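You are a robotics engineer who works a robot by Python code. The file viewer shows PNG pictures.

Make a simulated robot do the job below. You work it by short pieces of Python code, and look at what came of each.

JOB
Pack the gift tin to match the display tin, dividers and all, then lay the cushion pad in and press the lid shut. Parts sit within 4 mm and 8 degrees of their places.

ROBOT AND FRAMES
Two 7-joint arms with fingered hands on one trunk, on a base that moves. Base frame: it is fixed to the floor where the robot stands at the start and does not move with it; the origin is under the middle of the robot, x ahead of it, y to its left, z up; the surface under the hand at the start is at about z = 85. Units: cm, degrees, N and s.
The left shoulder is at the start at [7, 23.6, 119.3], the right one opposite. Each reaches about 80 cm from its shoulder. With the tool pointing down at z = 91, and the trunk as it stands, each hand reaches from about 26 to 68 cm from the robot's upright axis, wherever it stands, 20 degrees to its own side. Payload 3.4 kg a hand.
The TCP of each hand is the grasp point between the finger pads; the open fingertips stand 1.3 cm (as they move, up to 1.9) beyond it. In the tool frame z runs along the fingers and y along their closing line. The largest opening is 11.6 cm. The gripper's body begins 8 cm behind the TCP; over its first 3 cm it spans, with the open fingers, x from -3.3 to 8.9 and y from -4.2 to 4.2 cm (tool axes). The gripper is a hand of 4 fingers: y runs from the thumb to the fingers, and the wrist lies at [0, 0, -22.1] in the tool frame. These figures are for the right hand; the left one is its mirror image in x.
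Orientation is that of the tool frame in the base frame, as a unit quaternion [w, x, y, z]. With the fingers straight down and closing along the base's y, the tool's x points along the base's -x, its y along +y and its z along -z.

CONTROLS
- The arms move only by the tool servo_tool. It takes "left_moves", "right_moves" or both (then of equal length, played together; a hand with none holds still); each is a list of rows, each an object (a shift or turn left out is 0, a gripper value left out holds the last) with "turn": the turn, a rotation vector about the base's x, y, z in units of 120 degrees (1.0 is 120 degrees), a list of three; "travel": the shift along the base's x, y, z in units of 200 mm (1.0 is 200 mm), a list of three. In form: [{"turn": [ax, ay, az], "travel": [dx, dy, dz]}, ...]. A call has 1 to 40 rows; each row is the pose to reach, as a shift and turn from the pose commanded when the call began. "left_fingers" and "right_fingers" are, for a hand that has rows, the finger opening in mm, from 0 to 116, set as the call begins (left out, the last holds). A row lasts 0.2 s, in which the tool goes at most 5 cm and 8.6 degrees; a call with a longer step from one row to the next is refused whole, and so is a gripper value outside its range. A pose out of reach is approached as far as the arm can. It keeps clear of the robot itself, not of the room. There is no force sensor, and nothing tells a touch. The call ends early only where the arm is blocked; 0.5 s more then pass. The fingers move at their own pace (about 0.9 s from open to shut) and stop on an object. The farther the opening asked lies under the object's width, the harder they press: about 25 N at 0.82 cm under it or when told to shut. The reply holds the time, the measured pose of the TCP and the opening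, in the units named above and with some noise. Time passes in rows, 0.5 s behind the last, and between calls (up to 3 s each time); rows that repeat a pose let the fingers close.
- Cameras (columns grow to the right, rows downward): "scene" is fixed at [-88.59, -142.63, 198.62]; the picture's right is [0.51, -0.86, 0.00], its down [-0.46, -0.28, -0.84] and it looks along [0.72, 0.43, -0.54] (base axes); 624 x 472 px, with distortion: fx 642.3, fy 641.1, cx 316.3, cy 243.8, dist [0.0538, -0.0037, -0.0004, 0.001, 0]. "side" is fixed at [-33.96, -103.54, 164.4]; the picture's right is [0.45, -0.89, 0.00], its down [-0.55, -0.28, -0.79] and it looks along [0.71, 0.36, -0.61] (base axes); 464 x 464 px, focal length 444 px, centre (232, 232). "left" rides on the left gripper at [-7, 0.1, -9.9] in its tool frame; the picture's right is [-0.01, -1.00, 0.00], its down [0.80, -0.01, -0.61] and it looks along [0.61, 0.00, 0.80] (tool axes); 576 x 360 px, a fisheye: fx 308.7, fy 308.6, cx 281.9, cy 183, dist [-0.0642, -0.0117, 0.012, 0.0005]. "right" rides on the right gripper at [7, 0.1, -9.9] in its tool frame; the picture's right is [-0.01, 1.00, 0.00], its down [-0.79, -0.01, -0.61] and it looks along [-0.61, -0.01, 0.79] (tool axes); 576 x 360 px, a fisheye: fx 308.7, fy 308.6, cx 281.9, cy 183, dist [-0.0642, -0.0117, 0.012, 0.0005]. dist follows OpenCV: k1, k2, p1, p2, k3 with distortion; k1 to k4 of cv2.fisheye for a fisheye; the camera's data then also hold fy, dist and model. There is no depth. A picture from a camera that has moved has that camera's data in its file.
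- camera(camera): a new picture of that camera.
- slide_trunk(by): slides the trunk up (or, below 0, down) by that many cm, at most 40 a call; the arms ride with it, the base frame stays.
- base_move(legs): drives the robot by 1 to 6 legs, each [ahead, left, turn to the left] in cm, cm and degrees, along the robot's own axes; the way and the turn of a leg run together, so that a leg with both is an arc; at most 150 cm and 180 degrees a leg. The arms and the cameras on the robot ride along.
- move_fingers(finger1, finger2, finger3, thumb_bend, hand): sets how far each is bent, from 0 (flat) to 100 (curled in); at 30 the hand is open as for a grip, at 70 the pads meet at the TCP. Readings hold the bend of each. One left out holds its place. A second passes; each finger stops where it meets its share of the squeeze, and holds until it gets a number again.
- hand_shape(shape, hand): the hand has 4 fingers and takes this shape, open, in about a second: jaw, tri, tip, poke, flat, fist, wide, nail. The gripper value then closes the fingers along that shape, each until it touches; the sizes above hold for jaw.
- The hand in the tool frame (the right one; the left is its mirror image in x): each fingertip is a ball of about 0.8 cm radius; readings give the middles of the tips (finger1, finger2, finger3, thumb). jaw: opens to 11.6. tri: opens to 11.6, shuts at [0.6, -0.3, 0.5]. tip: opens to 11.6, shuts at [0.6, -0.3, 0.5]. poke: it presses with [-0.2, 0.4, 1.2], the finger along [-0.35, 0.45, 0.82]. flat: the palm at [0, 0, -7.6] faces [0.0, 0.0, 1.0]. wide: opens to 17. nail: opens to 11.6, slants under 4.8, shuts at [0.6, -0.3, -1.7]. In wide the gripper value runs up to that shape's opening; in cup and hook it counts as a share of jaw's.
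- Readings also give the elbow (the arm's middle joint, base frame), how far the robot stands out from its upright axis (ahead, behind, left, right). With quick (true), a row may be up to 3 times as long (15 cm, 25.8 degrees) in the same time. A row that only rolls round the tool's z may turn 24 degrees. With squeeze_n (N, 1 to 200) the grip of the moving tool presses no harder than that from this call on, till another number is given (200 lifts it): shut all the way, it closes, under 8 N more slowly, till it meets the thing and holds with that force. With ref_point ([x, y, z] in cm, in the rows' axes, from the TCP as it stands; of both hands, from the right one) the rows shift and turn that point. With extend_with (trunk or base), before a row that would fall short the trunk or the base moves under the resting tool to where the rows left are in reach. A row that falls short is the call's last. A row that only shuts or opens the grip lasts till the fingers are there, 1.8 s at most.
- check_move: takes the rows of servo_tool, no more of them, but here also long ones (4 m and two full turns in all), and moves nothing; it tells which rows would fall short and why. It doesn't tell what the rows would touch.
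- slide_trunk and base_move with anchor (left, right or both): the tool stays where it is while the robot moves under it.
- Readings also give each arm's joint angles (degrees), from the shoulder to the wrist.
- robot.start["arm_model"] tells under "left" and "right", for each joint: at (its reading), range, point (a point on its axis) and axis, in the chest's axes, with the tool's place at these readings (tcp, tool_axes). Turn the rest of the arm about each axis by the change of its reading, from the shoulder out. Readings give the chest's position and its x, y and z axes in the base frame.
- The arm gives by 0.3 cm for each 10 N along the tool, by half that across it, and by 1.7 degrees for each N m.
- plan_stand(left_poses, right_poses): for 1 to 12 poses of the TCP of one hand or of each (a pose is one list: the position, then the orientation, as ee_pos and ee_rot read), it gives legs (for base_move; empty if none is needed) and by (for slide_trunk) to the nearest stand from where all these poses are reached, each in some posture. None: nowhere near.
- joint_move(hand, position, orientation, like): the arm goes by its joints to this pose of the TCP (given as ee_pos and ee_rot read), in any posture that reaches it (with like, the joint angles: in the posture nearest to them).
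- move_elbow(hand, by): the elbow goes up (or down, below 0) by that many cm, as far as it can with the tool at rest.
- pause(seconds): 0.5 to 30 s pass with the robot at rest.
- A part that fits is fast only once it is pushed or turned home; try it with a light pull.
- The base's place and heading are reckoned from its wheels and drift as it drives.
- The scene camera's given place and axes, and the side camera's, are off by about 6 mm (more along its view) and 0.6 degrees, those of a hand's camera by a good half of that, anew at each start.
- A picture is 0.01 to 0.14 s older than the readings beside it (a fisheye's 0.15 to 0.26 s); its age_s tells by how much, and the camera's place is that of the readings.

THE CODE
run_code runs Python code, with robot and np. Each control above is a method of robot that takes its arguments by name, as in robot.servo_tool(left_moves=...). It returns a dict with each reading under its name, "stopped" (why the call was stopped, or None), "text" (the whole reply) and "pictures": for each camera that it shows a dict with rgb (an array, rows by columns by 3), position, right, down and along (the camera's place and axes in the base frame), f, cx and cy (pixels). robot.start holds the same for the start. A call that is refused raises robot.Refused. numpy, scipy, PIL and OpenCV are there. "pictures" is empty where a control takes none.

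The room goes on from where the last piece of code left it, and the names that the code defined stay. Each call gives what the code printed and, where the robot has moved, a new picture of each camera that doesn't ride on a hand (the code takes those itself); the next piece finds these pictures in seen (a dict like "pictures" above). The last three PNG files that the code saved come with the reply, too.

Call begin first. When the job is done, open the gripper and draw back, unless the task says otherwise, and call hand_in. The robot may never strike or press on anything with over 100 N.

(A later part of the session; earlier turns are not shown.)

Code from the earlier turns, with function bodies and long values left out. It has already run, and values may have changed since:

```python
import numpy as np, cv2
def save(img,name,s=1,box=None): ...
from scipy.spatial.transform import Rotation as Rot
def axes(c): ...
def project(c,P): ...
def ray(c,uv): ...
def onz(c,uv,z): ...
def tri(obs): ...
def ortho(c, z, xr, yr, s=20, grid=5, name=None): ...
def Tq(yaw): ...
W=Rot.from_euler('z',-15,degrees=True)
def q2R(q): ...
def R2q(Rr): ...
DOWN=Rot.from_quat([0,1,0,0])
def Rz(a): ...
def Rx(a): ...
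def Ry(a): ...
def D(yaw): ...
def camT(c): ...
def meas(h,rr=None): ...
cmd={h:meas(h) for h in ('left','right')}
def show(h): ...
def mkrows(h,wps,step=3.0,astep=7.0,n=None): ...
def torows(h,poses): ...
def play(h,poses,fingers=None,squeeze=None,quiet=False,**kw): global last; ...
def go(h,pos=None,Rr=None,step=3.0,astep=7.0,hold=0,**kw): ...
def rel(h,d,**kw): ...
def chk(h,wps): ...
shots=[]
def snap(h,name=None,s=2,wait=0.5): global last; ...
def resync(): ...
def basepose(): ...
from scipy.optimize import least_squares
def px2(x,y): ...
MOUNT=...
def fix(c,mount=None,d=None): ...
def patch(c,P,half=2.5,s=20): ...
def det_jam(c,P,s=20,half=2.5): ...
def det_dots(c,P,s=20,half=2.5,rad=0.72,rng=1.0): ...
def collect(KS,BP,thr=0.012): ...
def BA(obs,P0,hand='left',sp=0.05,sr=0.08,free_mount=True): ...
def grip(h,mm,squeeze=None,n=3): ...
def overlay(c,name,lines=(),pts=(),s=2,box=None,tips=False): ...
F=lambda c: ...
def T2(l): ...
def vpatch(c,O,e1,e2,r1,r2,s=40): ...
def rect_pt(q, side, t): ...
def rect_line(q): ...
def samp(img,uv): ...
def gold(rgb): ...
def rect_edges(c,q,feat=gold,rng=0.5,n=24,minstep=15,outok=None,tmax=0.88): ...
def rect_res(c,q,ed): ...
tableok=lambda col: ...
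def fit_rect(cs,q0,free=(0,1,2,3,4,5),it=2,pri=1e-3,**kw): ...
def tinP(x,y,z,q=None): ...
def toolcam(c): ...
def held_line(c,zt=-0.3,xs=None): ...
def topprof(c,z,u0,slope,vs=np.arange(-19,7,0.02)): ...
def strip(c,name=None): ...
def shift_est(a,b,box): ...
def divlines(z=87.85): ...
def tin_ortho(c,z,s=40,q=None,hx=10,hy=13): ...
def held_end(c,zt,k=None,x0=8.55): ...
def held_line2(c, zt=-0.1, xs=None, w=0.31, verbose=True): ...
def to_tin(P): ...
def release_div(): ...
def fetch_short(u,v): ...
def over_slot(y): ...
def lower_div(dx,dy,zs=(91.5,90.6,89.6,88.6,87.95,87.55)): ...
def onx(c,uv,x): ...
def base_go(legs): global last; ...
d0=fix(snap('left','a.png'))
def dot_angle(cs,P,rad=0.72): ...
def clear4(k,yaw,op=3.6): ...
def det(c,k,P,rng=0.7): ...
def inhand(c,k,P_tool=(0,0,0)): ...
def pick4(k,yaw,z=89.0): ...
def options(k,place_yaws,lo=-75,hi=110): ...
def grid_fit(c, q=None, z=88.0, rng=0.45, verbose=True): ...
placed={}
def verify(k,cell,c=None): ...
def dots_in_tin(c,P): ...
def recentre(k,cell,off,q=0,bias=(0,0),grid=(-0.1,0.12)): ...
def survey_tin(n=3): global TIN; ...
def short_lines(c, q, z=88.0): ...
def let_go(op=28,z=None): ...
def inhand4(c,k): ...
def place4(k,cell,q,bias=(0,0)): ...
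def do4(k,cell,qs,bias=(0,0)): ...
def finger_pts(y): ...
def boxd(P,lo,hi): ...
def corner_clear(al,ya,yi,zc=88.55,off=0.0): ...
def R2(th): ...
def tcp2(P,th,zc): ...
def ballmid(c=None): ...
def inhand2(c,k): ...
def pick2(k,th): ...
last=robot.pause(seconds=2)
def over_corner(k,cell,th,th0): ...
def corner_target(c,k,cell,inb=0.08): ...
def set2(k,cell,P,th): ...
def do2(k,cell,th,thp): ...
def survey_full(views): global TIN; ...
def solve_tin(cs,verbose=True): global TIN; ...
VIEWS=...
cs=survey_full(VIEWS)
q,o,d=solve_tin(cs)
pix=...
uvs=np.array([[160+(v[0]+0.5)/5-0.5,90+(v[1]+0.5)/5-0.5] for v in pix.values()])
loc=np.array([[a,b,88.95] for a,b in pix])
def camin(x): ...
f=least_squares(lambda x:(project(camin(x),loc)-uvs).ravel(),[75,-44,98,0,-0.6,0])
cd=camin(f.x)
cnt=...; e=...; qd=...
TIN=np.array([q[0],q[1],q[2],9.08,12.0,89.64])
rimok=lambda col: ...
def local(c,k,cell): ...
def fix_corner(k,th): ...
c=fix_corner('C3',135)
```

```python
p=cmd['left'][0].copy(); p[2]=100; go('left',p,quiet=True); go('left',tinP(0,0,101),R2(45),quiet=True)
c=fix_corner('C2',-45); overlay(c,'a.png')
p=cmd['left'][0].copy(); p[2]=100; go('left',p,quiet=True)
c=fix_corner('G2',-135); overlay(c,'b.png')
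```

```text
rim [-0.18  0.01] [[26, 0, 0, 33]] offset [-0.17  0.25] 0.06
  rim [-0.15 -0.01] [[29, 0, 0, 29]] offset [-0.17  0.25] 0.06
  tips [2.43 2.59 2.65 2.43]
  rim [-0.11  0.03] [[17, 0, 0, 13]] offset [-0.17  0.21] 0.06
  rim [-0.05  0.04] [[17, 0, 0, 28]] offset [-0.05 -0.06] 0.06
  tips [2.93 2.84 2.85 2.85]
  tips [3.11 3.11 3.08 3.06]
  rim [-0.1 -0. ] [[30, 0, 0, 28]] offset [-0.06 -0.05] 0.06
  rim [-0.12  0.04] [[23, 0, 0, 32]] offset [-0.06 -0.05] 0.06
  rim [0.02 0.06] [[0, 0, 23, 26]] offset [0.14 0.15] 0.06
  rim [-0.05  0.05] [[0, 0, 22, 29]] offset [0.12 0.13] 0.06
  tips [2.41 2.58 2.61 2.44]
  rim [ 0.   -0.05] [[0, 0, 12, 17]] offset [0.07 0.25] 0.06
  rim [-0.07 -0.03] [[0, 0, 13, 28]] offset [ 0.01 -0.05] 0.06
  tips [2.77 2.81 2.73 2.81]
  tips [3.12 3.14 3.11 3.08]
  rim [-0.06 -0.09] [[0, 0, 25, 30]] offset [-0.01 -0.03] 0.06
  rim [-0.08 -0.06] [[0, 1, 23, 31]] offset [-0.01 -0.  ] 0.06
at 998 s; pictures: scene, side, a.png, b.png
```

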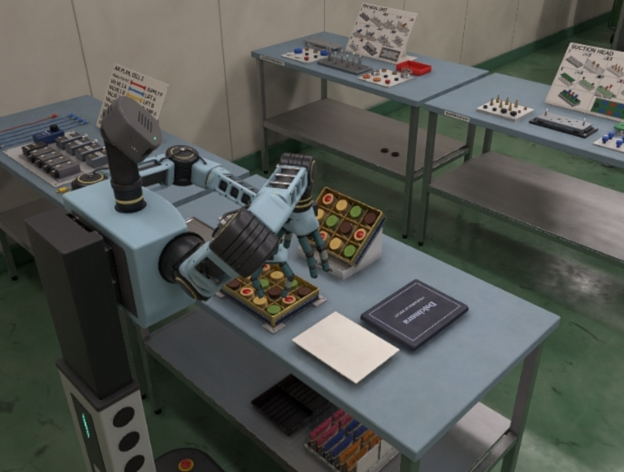

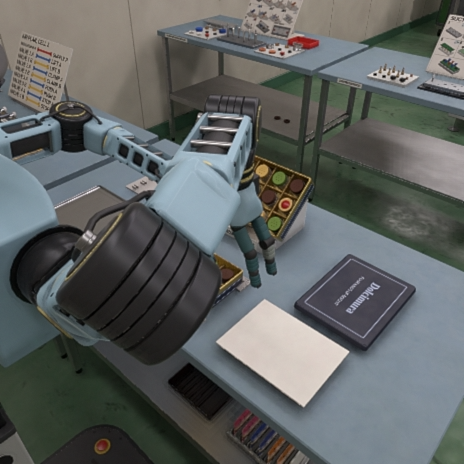

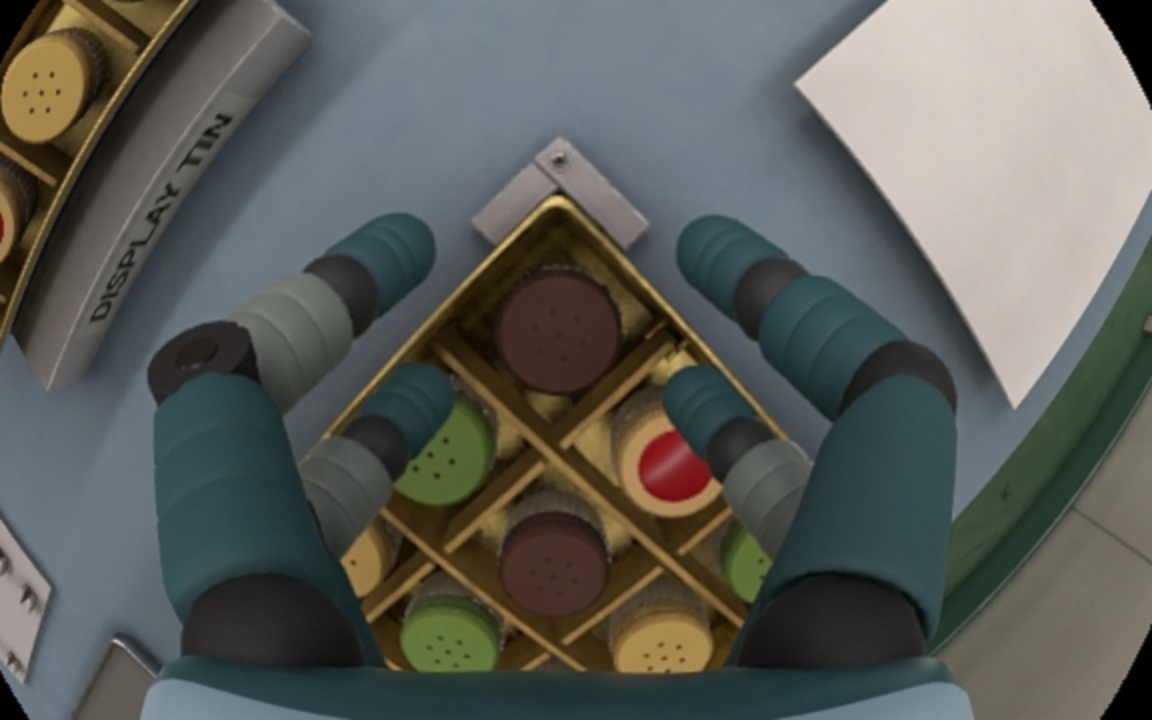

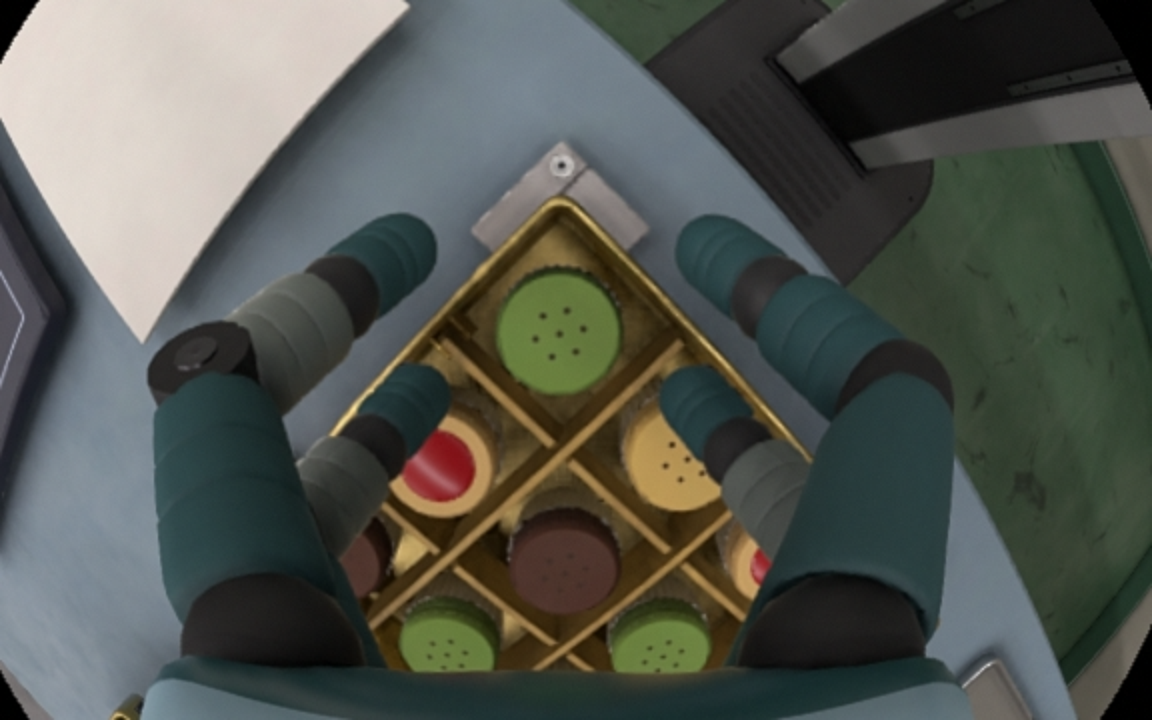

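```python
OFF={k:v.copy() for k,v in o.items()}
def nb_local(c,k):
    sh=[]
    for j in placed:
        if j==k or j in('C2','C3','G2'): continue
        P=tinP(*placed[j],88.93)+Rz(TIN[2]).apply(OFF[j]*[1,1,0]); uv=project(c,P)
        if not(25<uv[0]<550 and 12<uv[1]<310): continue
        pc=patch(c,P,2.0).reshape(-1,3).astype(float)
        if np.mean(pc[:,2]>pc[:,0])>0.12: continue
        d=det(c,j,P,rng=0.45)
        if d is None or d[1]<0.035: continue
        sh.append(d[0]-P)
    s=np.median(sh,0) if sh else np.zeros(3)
    tgt=tinP(*(np.array(placed[k])*1.003),88.93)+s; d=det(c,k,tgt)
    print('  refs',len(sh),np.round(s[:2],2),'offset',np.round(Rz(-TIN[2]).apply(d[0]-tgt)[:2],2),round(d[1],3)); return d[0],tgt
def fix4(k,qy):
    cell=placed[k]; Pc=tinP(*cell,0)+Rz(TIN[2]).apply(OFF[k]*[1,1,0])
    go('left',[Pc[0],Pc[1],98],D(TIN[2]+qy),fingers=37,quiet=True); go('left',[Pc[0],Pc[1],91],step=1.2,quiet=True)
    B,tgt=nb_local(fix(snap('left')),k); move=tgt-B
    go('left',[B[0],B[1],89.55],step=0.4,quiet=True); play('left',[cmd['left']]*4,fingers=29,quiet=True)
    go('left',[B[0],B[1],89.18],step=0.15,quiet=True); play('left',[cmd['left']]*6,fingers=0,squeeze=6,quiet=True); print('  opening',last['left_opening']); assert last['left_opening']>1.4
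    rel('left',[0,0,0.1],quiet=True); B,tgt=nb_local(fix(snap('left')),k)
    mv=(tgt-B)*[1,1,0]; assert np.linalg.norm(mv)<0.45
    rel('left',mv,step=0.1,quiet=True); rel('left',[0,0,-0.15],quiet=True); nb_local(fix(snap('left')),k)
    let_go(); c=fix(snap('left')); B,tgt=nb_local(c,k); OFF[k]=Rz(-TIN[2]).apply(B-tgt); return c
p=cmd['left'][0].copy(); p[2]=100; go('left',p,quiet=True); go('left',tinP(0,-4,100),D(-40),quiet=True)
c=fix4('C1',0); overlay(c,'a.png')
p=cmd['left'][0].copy(); p[2]=98; go('left',p,quiet=True)
c=fix4('J2',90); overlay(c,'b.png')
```

```text
refs 4 [-0.07 -0.17] offset [-0.08  0.15] 0.06
  opening 2.11
  refs 5 [-0.07 -0.16] offset [-0.09  0.13] 0.06
  refs 4 [ 0.05 -0.3 ] offset [-0.    0.15] 0.06
tips y [2.71 2.68 2.6  2.65]
  refs 4 [-0.14 -0.17] offset [0.02 0.03] 0.06
  refs 2 [-0.05 -0.17] offset [0.07 0.26] 1.306
  opening 1.79
  refs 2 [-0.08 -0.2 ] offset [0.14 0.19] 1.313
  refs 2 [-0.1  -0.22] offset [0.03 0.12] 1.301
tips y [2.63 2.69 2.7  2.62]
  refs 2 [-0.06 -0.24] offset [0.04 0.12] 1.301
at 1042 s; pictures: scene, side, a.png, b.png
```

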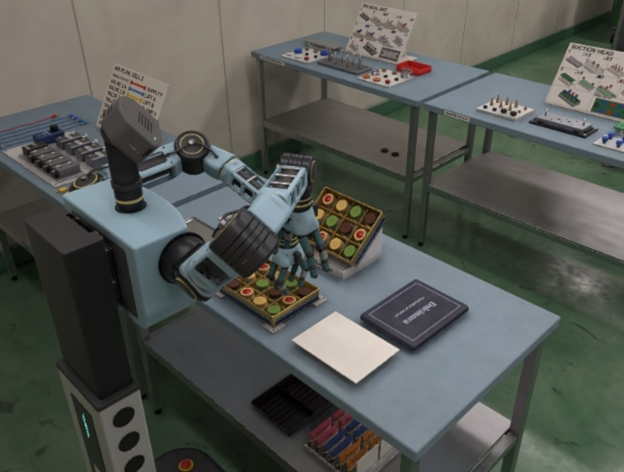

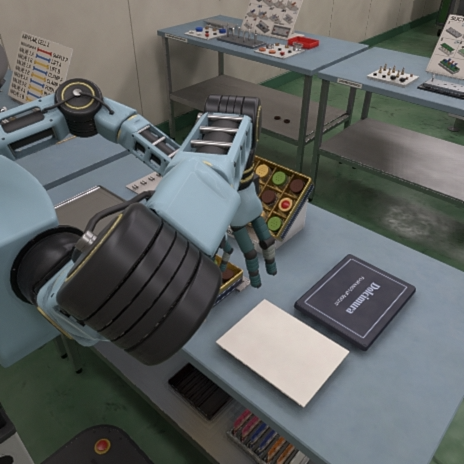

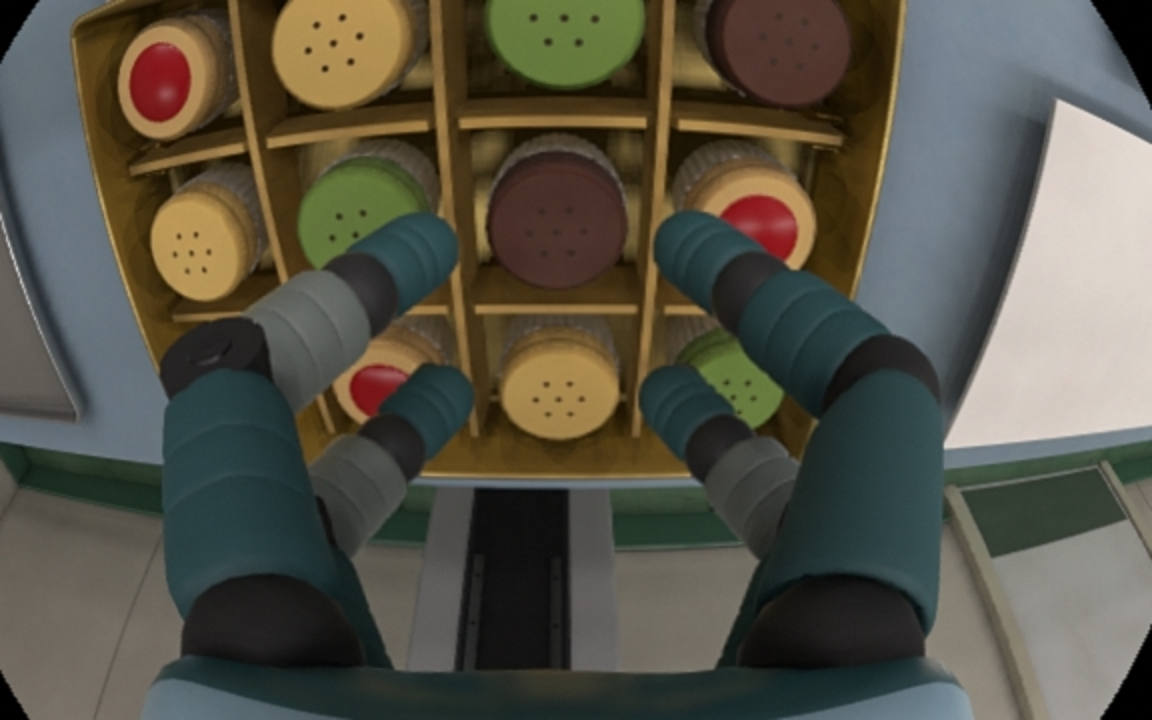

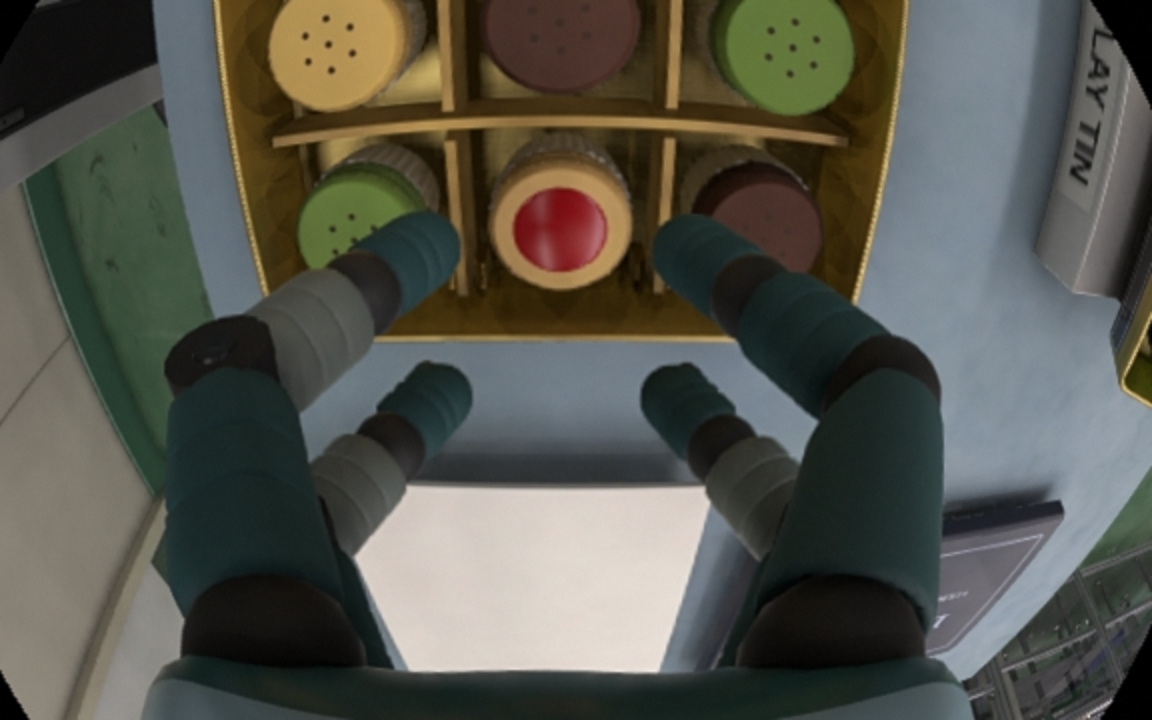

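```python
cs=survey_full(VIEWS[::-1]); q,o,d=solve_tin(cs); TIN=np.array([q[0],q[1],q[2],9.08,12.0,89.64])
c=fix(cs[2],None,d[cs[2]['id']]); print(short_lines(c,q).tolist(),grid_fit(c,q)); save(tin_ortho(c,88.0,50,q),'a.png')
go('left',tinP(0,0,103),D(0),quiet=True); go('left',tinP(0,0,103),D(90),quiet=True)
Rl=Rz(90)*Ry(25)*DOWN
print(chk('left',[([48,-52,95],Rl)]).split('\n')[0])
go('left',[48,-53,96],Rl); e0=fix(snap('left','b.png'))
```

```text
tin [ 47.996 -43.424   0.909   9.098  11.994  89.599]
J1 (5.9, 8.85) offset mm [-0.3  0.1 -0.8] |0.3| dots  n 6
Y2 (5.9, 2.95) offset mm [-0.8 -1.3 -0.5] |1.5| dots 6.6 n 6
G3 (5.9, -2.95) offset mm [ 1.1 -1.6 -0.5] |2.0| dots -1.3 n 6
C2 (5.9, -8.85) offset mm [-0.3 -0.5 -0.4] |0.5| dots -1.9 n 6
Y1 (0, 8.85) offset mm [-0.3  0.7 -0.3] |0.8| dots -1.9 n 6
G1 (0, 2.95) offset mm [ 1.  -1.1 -0.5] |1.5| dots 3.8 n 6
C1 (0, -2.95) offset mm [-0.   0.3 -0.6] |0.3| dots 2.8 n 6
J2 (0, -8.85) offset mm [ 0.1  0.7 -0.9] |0.7| dots  n 6
C3 (-5.9, 8.85) offset mm [-0.9  0.1 -0.6] |0.9| dots 4.6 n 6
J3 (-5.9, 2.95) offset mm [ 0.3 -0.6 -1. ] |0.7| dots  n 6
Y3 (-5.9, -2.95) offset mm [-0.9 -0.3 -0.8] |0.9| dots 1.6 n 6
G2 (-5.9, -8.85) offset mm [-0.5 -0.2 -0.8] |0.6| dots -2.7 n 6
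grid shift [(np.float64(0.02), 43), (np.float64(0.15), 42)]
[[0.17, 1.75], [0.18, 0.35], [0.08, -0.1]] [0.02 0.15]
every row is in reach
left pos [ 48.11 -52.89  96.03] err [0.11 0.11 0.03] rot err [ 0.46 -0.   -0.3 ] open 11.6 j [104.4, 10.8, -117.0, 95.2, -69.9, 41.2, 74.7] elbow [ 40.1 -16.7 128.6] stop None
at 1066 s; pictures: scene, side, a.png, b.png
```

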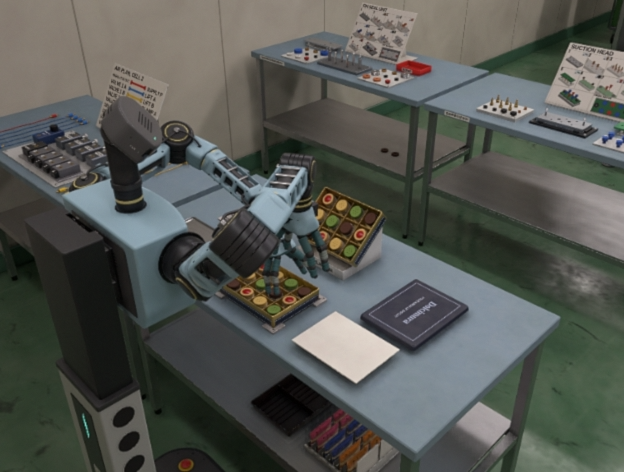

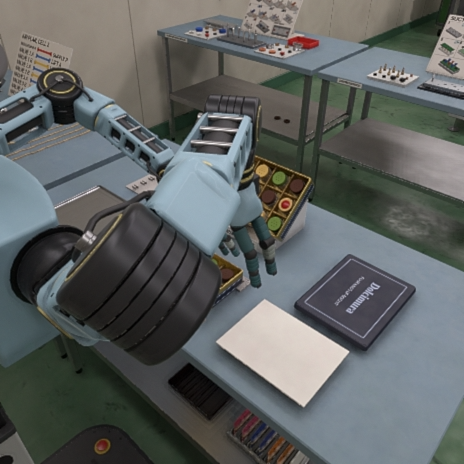

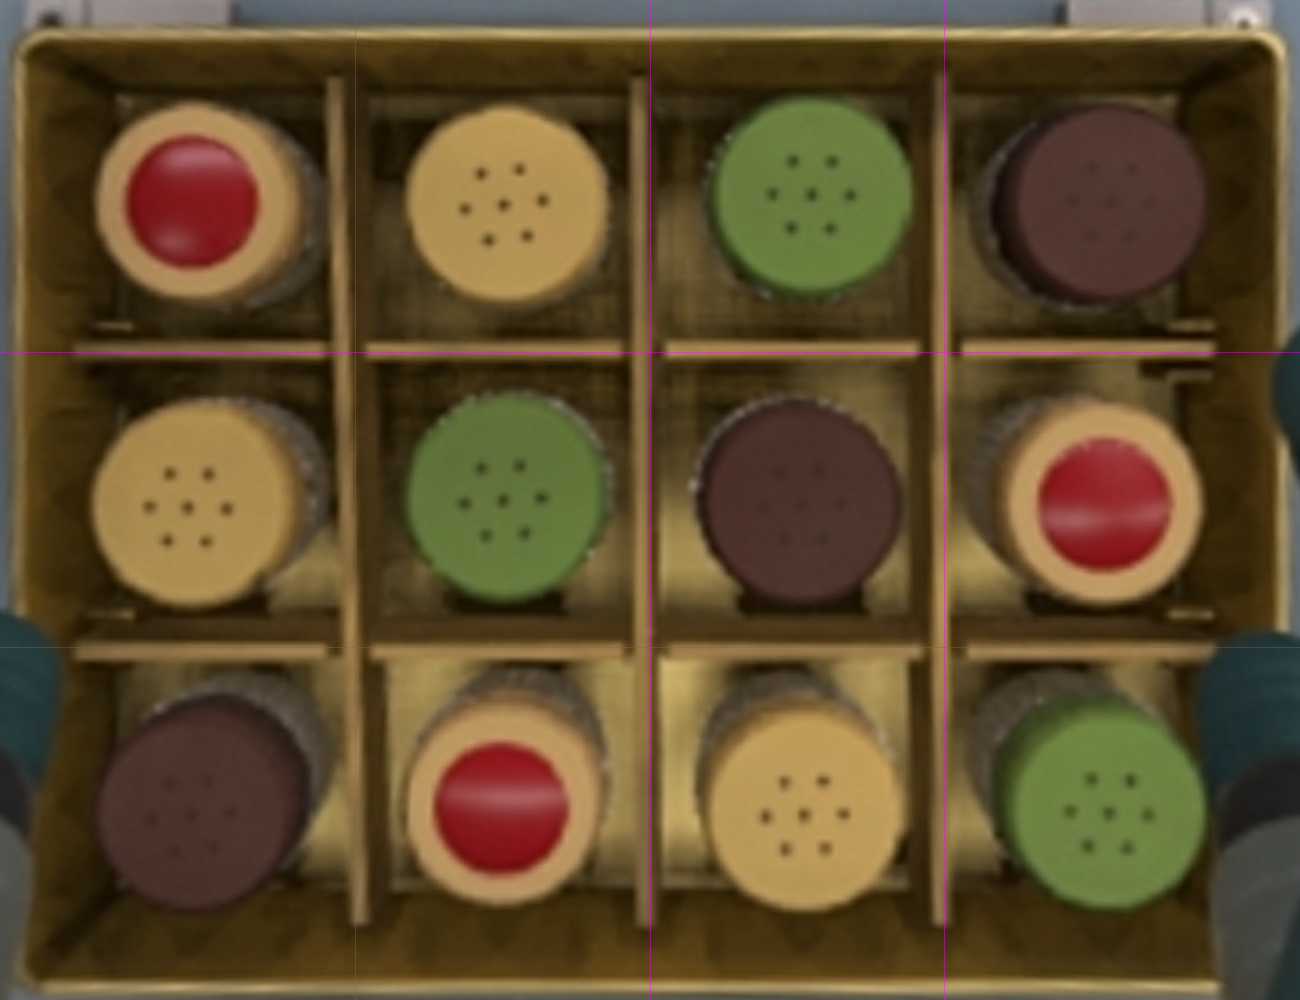

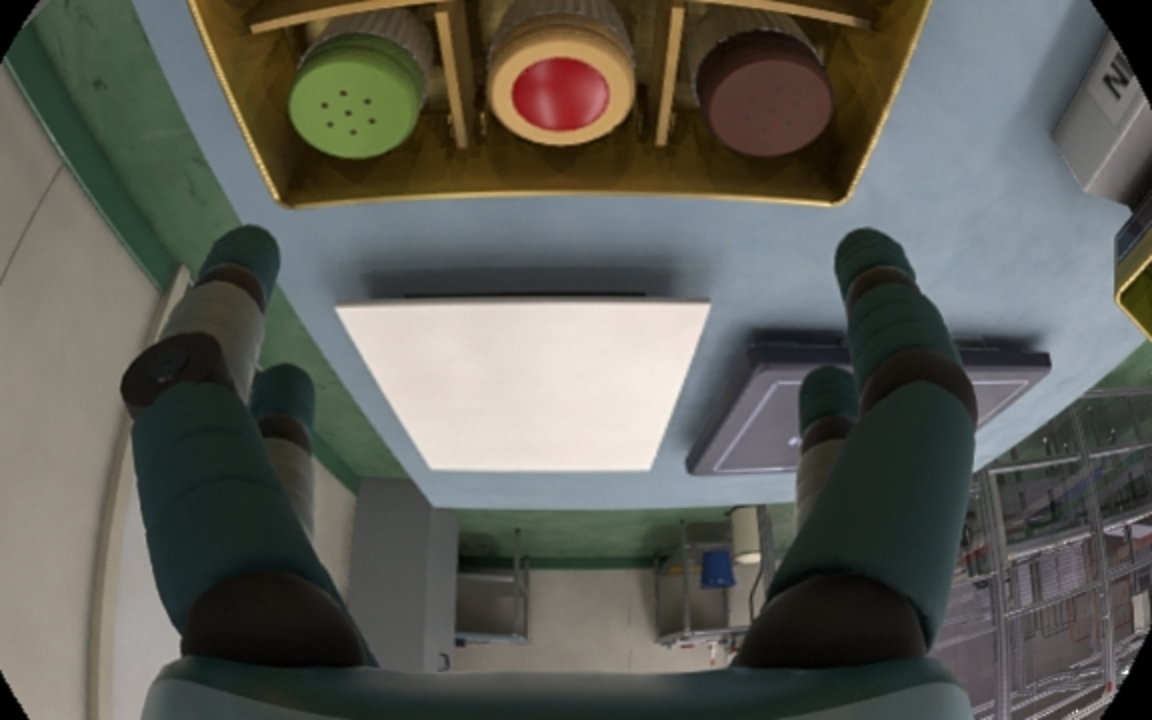

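```python
go('left',[46,-25,105],D(90))
def base_go(legs):
    global last
    h0=last['robot x, y, heading'][2]; old={h:cmd[h][1] for h in cmd}
    last=robot.base_move(legs=legs); print('stopped',last['stopped']); last=robot.pause(seconds=1); print(basepose())
    for h in cmd:
        p,Rm=meas(h); rv=(Rm*old[h].inv()).as_rotvec(degrees=True); cmd[h]=(p,Rz(rv[2])*old[h])
base_go([[4,-18,1]])
def Tpose(p,Rr): return [float(a) for a in W.apply(p)],R2q(W*Rr)
pos,ori=Tpose([45,-88,113],D(90))
last=robot.joint_move(hand='right',position=pos,orientation=ori,like=[100,55,-85,115,-80,100,75]); print(last['text'])
last=robot.pause(seconds=1); cmd['right']=(np.array([45,-88,113.]),D(90)); show('right'); show('left')
```

```text
left pos [ 46.09 -24.9  104.97] err [ 0.09  0.1  -0.03] rot err [-0.02  0.16 -0.11] open 11.6 j [129.7, 49.0, -125.6, 120.6, -69.8, 74.8, 61.8] elbow [ 29.5  -0.1 134.1] stop None
stopped None
(array([  9.47, -60.02]), 0.0)
t: 1075.0
left_ee_pos: [36.85, -53.21, 104.89]
left_ee_rot: [0.0, -0.615, 0.789, 0.001]
left_opening: 11.6
left_shape: jaw
left_bend: [30.0, 30.0, 30.0, 30.0]
left_fingertips: [[-1.89, 6.65, 0.42], [1.92, 6.63, 0.55], [1.95, -6.63, 0.49], [-1.83, -6.59, 0.5]]
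left_joint angles: [130.1, 48.9, -125.4, 120.5, -69.4, 75.3, 61.8]
left_elbow: [26.71, -25.19, 133.65]
right_ee_pos: [20.63, -96.59, 112.96]
right_ee_rot: [0.0, -0.61, 0.793, 0.003]
right_opening: 11.6
right_shape: jaw
right_bend: [30.0, 30.0, 30.0, 30.0]
right_fingertips: [[1.86, 6.7, 0.5], [-1.94, 6.65, 0.54], [-1.91, -6.65, 0.45], [1.96, -6.57, 0.47]]
right_joint angles: [73.0, 70.2, -45.4, 125.6, -77.2, 116.3, 56.1]
right_elbow: [-1.78, -111.96, 120.95]
trunk travel left (down, up): [-73.4, 20.6]
robot x, y, heading: [-6.39, -60.43, -15.0]
stands out: [47.8, 26.3, 49.9, 56.0]
chest position: [-6.42, -60.5, 122.38]
chest axes: [[0.9658, -0.2592, -0.0023], [0.2592, 0.9658, 0.0004], [0.0021, -0.0009, 1.0]]
right pos [ 44.91 -87.96 112.97] err [-0.09  0.04 -0.03] rot err [0.21 0.27 0.05] open 11.6 j [73.0, 70.3, -45.4, 125.6, -77.2, 116.3, 56.1] elbow [  27.3 -108.6  121. ] stop None
left pos [ 49.37 -41.86 104.89] err [ 0.   -0.01  0.  ] rot err [0.07 0.09 0.  ] open 11.6 j [130.1, 48.9, -125.4, 120.5, -69.4, 75.3, 61.8] elbow [ 32.3 -17.4 133.6] stop None
at 1076 s; pictures: scene, side
```

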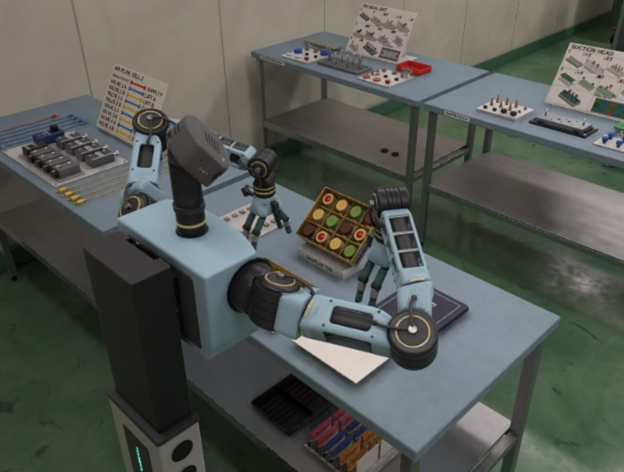

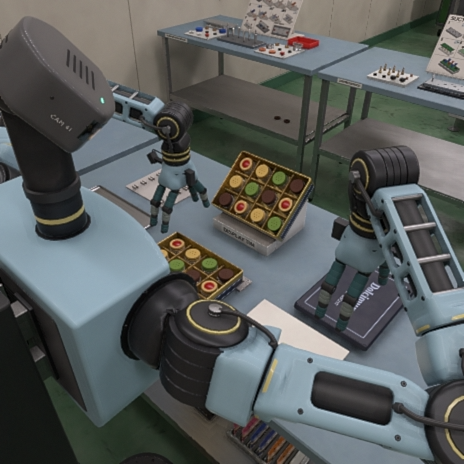

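```python
print(TIN, MOUNT)
show('left'); show('right')
```

```text
[ 47.996 -43.424   0.909   9.08   12.     89.64 ] {'left': (array([ -7.065,  -0.144, -10.157]), Rotation.from_matrix(array([[-0.006,  0.796,  0.605],
                            [-1.   , -0.004, -0.005],
                            [-0.002, -0.605,  0.796]]))), 'right': (array([ 7. ,  0.1, -9.9]), Rotation.from_matrix(array([[-0.008, -0.795, -0.606],
                            [ 1.   , -0.008, -0.004],
                            [-0.002, -0.606,  0.795]])))}
left pos [ 49.37 -41.86 104.89] err [ 0.   -0.01  0.  ] rot err [0.07 0.09 0.  ] open 11.6 j [130.1, 48.9, -125.4, 120.5, -69.4, 75.3, 61.8] elbow [ 32.3 -17.4 133.6] stop None
right pos [ 44.91 -87.96 112.97] err [-0.09  0.04 -0.03] rot err [0.21 0.27 0.05] open 11.6 j [73.0, 70.3, -45.4, 125.6, -77.2, 116.3, 56.1] elbow [  27.3 -108.6  121. ] stop None
at 1076 s; pictures: none, as the robot has not moved
```

```python
print(VIEWS)
cl=snap('left','l.png'); cr=snap('right','r.png'); cs_=snap('side','s.png',wait=0)
```

```text
[((0, -3, 102), Rotation.from_matrix(array([[-0.   ,  1.   ,  0.   ],
                            [ 0.94 ,  0.   , -0.342],
                            [-0.342,  0.   , -0.94 ]]))), ((0, -5, 102), Rotation.from_matrix(array([[-0.,  1.,  0.],
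                            [ 1.,  0.,  0.],
                            [ 0.,  0., -1.]]))), ((3, 0, 103), Rotation.from_matrix(array([[-1.,  0.,  0.],
                            [ 0.,  1.,  0.],
                            [ 0.,  0., -1.]]))), ((1, 0, 102), Rotation.from_matrix(array([[-0.906,  0.   ,  0.423],
                            [ 0.   ,  1.   ,  0.   ],
                            [-0.423,  0.   , -0.906]]))), ((0, 5, 102), Rotation.from_matrix(array([[-0., -1.,  0.],
                            [-1.,  0.,  0.],
                            [-0.,  0., -1.]]))), ((0, 2, 102), Rotation.from_matrix(array([[-0.   , -1.   ,  0.   ],
                            [-0.94 ,  0.   ,  0.342],
                            [-0.342, -0.   , -0.94 ]])))]
at 1077 s; pictures: scene, side, l.png, r.png, s.png
```

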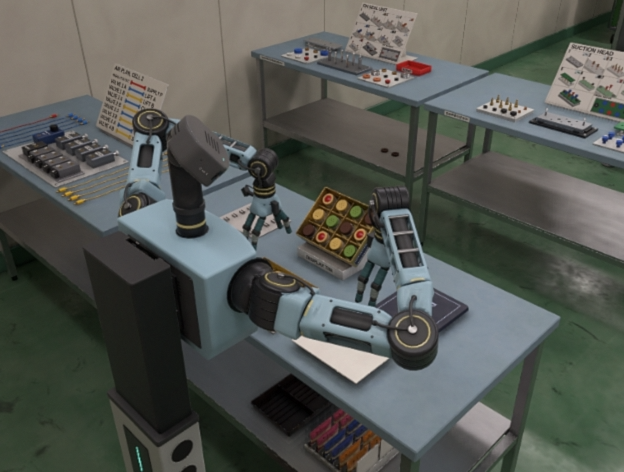

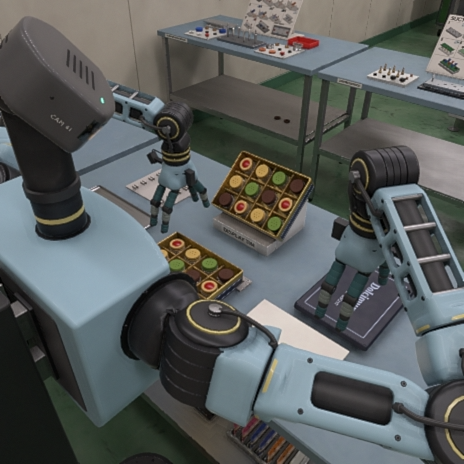

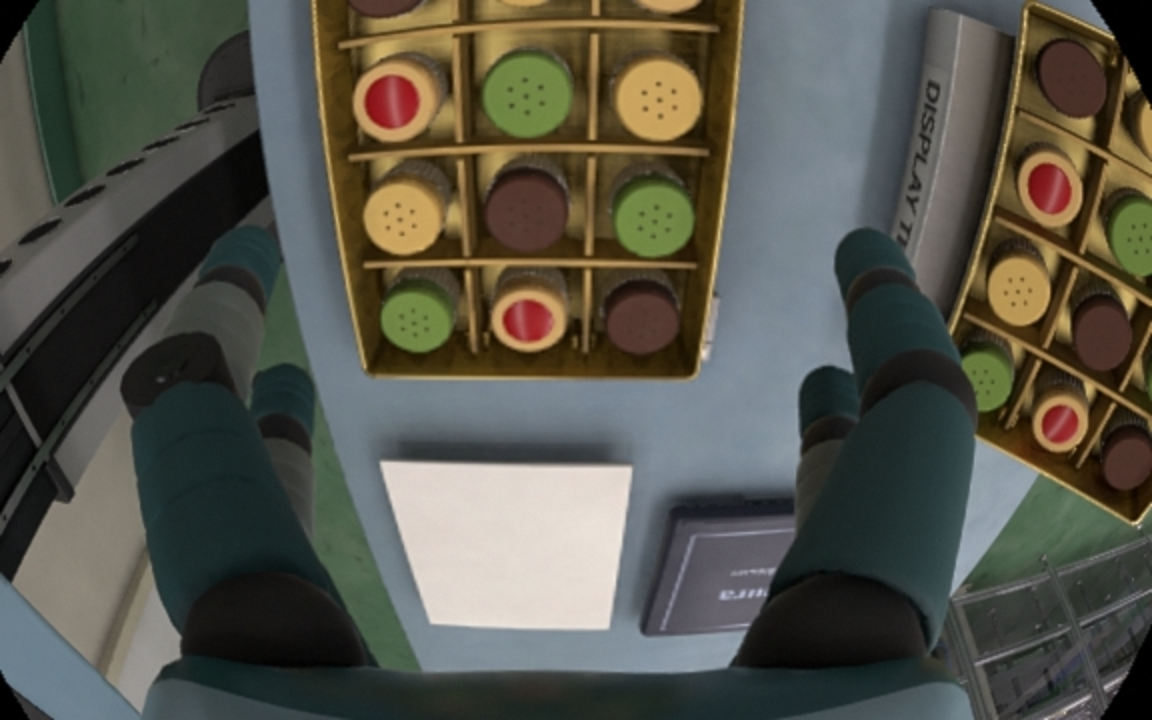

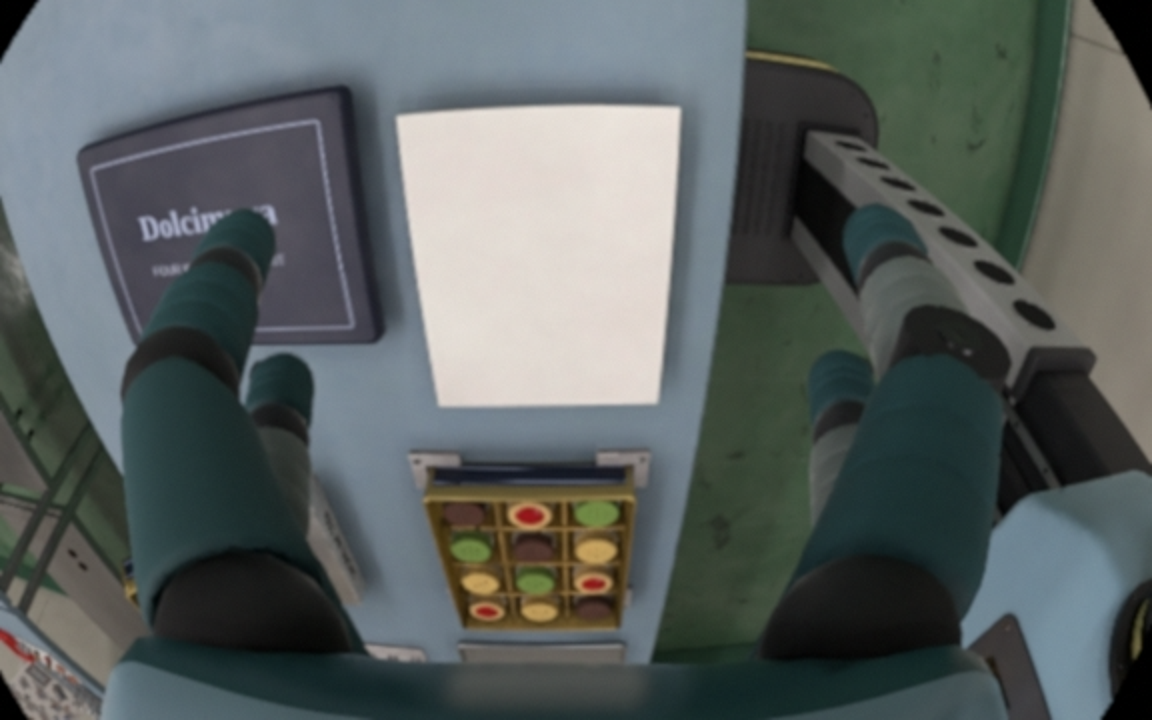

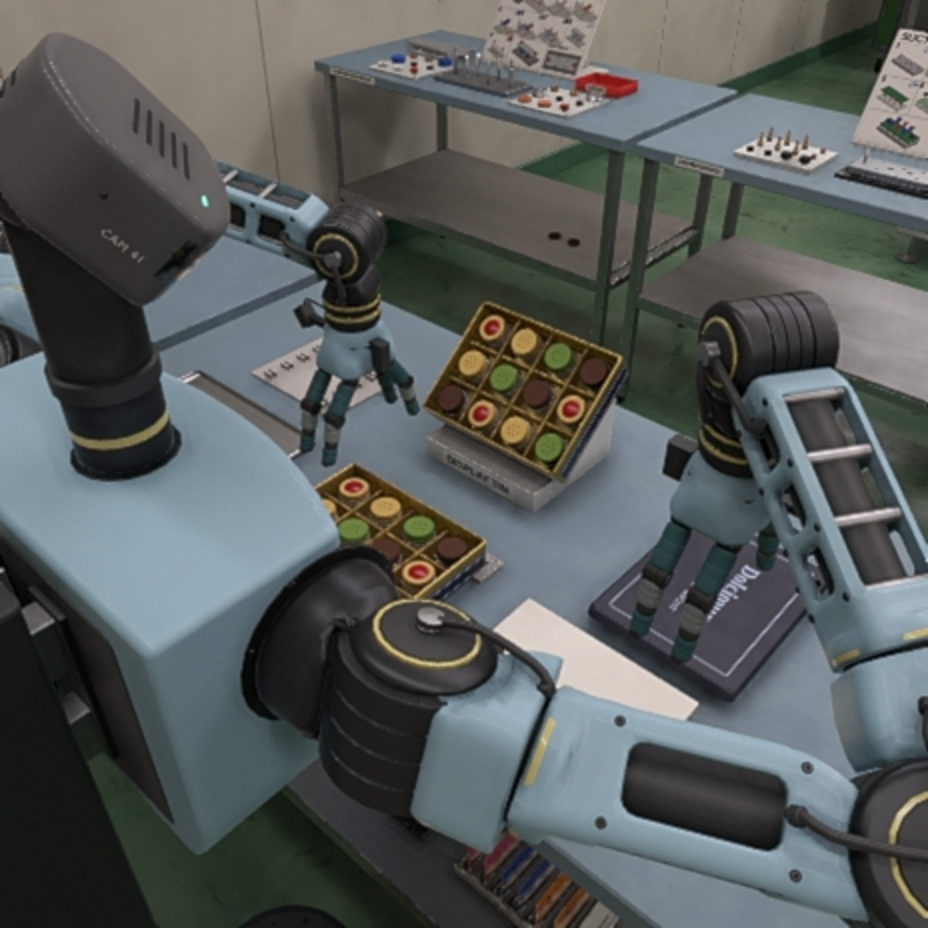

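```python
cs=[]
for p,Rr in [((48,-38,103),D(90)),((48,-46,103),D(90)),((51,-43,104),D(45)),((51,-43.4,104),D(0))]:
    print(chk('left',[(np.array(p,float),Rr)])[:200])
    go('left',np.array(p,float),Rr,quiet=True); cs.append(snap('left'))
show('left')
q,cnt,e=fit_rect([fix(c) for c in cs],TIN,free=(0,1,2),outok=tableok,rng=1.2,it=3); print(q,cnt,e)
overlay(fix(cs[1]),'a.png',lines=[rect_line(q)]); overlay(fix(cs[3]),'b.png',lines=[rect_line(q)])
```

```text
every row is in reach
left fingertips at the last pose, as now bent (base frame): [[30.6, -45.8, 102.6], [29.6, -49.5, 102.5], [42.4, -52.9, 102.5], [43.3, -49.3, 102.5]]
every row is in reach
left fingertips at the last pose, as now bent (base frame): [[28.5, -53.5, 102.6], [27.5, -57.2, 102.5], [40.3, -60.6, 102.5], [41.2, -57.0, 102.5]]
every row is in reach
left fingertips at the last pose, as now bent (base frame): [[36.4, -48.3, 103.6], [33.1, -50.2, 103.5], [39.7, -61.6, 103.5], [42.9, -59.8, 103.5]]
every row is in reach
left fingertips at the last pose, as now bent (base frame): [[41.5, -49.4, 103.6], [37.8, -48.5, 103.5], [34.4, -61.2, 103.5], [38.0, -62.2, 103.5]]
left pos [ 51.   -43.52 104.  ] err [ 0.   -0.12  0.  ] rot err [-0.08 -0.24  0.07] open 11.6 j [118.2, 48.1, -114.3, 116.6, -74.7, 79.5, -26.7] elbow [ 34.6 -18.2 131. ] stop None
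[ 47.908 -43.092   0.523   9.08   12.     89.64 ] [[24, 0, 24, 24], [16, 0, 16, 24], [9, 8, 22, 24], [4, 24, 24, 24]] 0.039599412787254984
at 1085 s; pictures: scene, side, a.png, b.png
```

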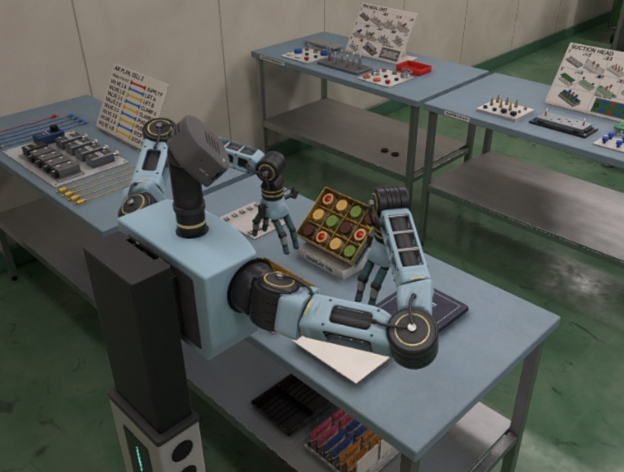

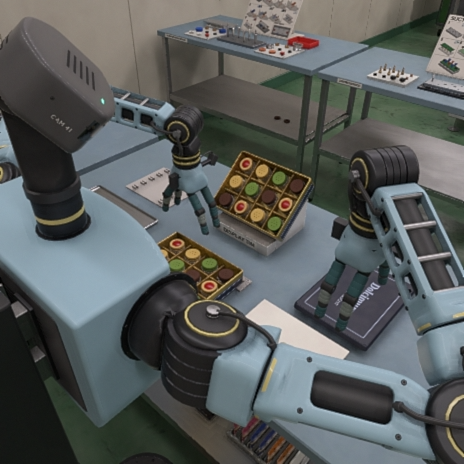

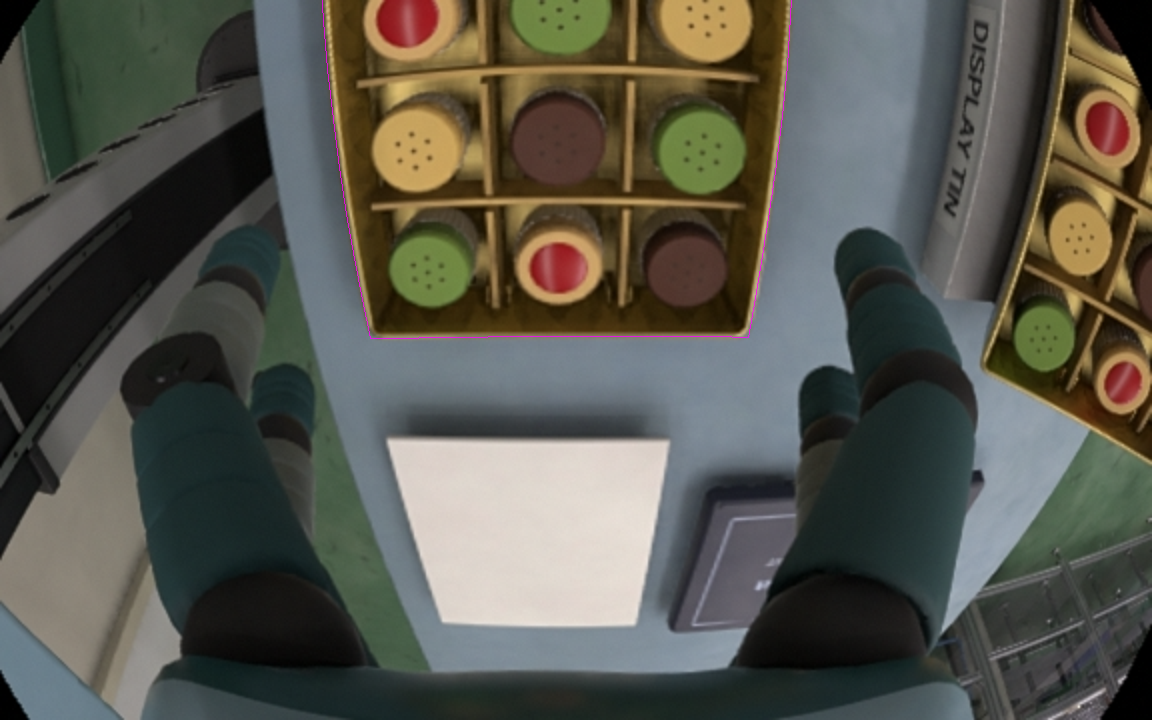

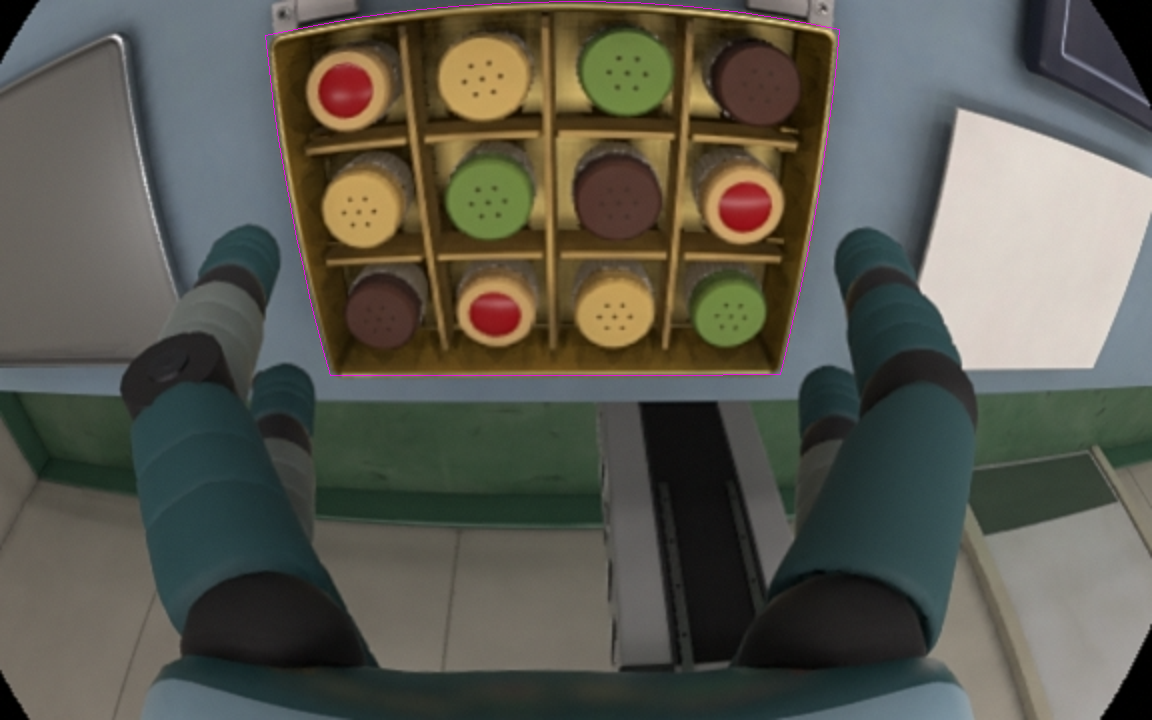

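```python
TIN=q; CS_TIN=cs
print(chk('right',[(np.array((47,-100,105.)),D(90))])[:200])
go('right',np.array((47,-100,105.)),D(90))
ps=[]
for p,Rr in [((47,-58,104),D(90)),((47,-68,104),D(90)),((47,-76,102),D(90)),((50,-74,104),D(45)),((49,-75,104),D(0))]:
    t=chk('left',[(np.array(p,float),Rr)]); print(t[:160])
    if not t.startswith('every'): continue
    go('left',np.array(p,float),Rr); ps.append(snap('left'))
white=lambda rgb: rgb[...,0].astype(float)
PAD,cnt,e=fit_rect([fix(c) for c in ps],[46.7,-75.3,0.5,8.5,11.5,87.9],feat=white,outok=lambda c:c[2]>c[0]+5,rng=1.2,it=3); print(PAD,cnt,e)
overlay(fix(ps[1]),'a.png',lines=[rect_line(PAD)]); overlay(fix(ps[-1]),'b.png',lines=[rect_line(PAD)])
```

```text
every row is in reach
right fingertips at the last pose, as now bent (base frame): [[12.7, -108.9, 104.5], [13.6, -105.2, 104.5], [26.4, -108.6, 104.5], [25.4, -112.3, 104.5]]
right pos [  46.96 -100.11  104.96] err [-0.04 -0.11 -0.04] rot err [0.3  0.2  0.14] open 11.6 j [62.9, 90.8, -54.3, 117.3, -85.4, 97.5, 26.8] elbow [  18.9 -111.4  122.9] stop None
every row is in reach
left fingertips at the last pose, as now bent (base frame): [[24.4, -64.9, 103.6], [23.5, -68.5, 103.5], [36.2, -71.9, 103.5], [37.2, -68.
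left pos [ 47.07 -58.29 104.  ] err [ 0.07 -0.29  0.  ] rot err [ 0.09 -0.07 -0.02] open 11.6 j [122.1, 19.0, -114.0, 110.8, -64.7, 69.4, 80.7] elbow [ 39.1 -30.2 135.7] stop None
every row is in reach
left fingertips at the last pose, as now bent (base frame): [[21.9, -74.5, 103.6], [20.9, -78.2, 103.5], [33.6, -81.6, 103.5], [34.6, -78.
left pos [ 47.16 -68.28 103.96] err [ 0.16 -0.28 -0.04] rot err [ 0.16  0.02 -0.11] open 11.6 j [118.5, -0.5, -109.9, 92.4, -60.7, 71.2, 82.8] elbow [ 40.6 -39.6 134.9] stop None
every row is in reach
left fingertips at the last pose, as now bent (base frame): [[19.8, -82.2, 101.6], [18.8, -85.9, 101.5], [31.6, -89.3, 101.5], [32.5, -85.
left pos [ 47.12 -76.29 102.06] err [ 0.12 -0.29  0.06] rot err [ 0.16  0.02 -0.11] open 11.6 j [112.8, -17.2, -109.4, 72.4, -60.2, 73.7, 81.4] elbow [ 39.8 -46.9 131.5] stop None
every row is in reach
left fingertips at the last pose, as now bent (base frame): [[27.4, -78.0, 103.6], [24.1, -79.9, 103.5], [30.7, -91.3, 103.5], [34.0, -89.
left pos [ 49.96 -74.16 104.04] err [-0.04 -0.16  0.04] rot err [ 0.2   0.11 -0.09] open 11.6 j [109.6, -12.3, -104.6, 70.7, -65.4, 79.6, 33.2] elbow [ 41.2 -44.8 130.8] stop None
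every row is in reach
left fingertips at the last pose, as now bent (base frame): [[31.4, -79.5, 103.6], [27.7, -78.5, 103.5], [24.3, -91.2, 103.5], [27.9, -92.
left pos [ 49.04 -75.17 104.02] err [ 0.04 -0.17  0.02] rot err [0.08 0.24 0.07] open 11.6 j [106.2, -13.5, -100.6, 70.0, -70.0, 82.3, -9.3] elbow [ 41.4 -45.7 129.5] stop None
[ 46.203 -75.043   0.605   8.446  11.364  87.409] [[24, 24, 24, 24], [24, 24, 24, 24], [18, 0, 19, 24], [17, 16, 24, 24], [17, 24, 24, 24]] 0.029808149827525554
at 1099 s; pictures: scene, side, a.png, b.png
```

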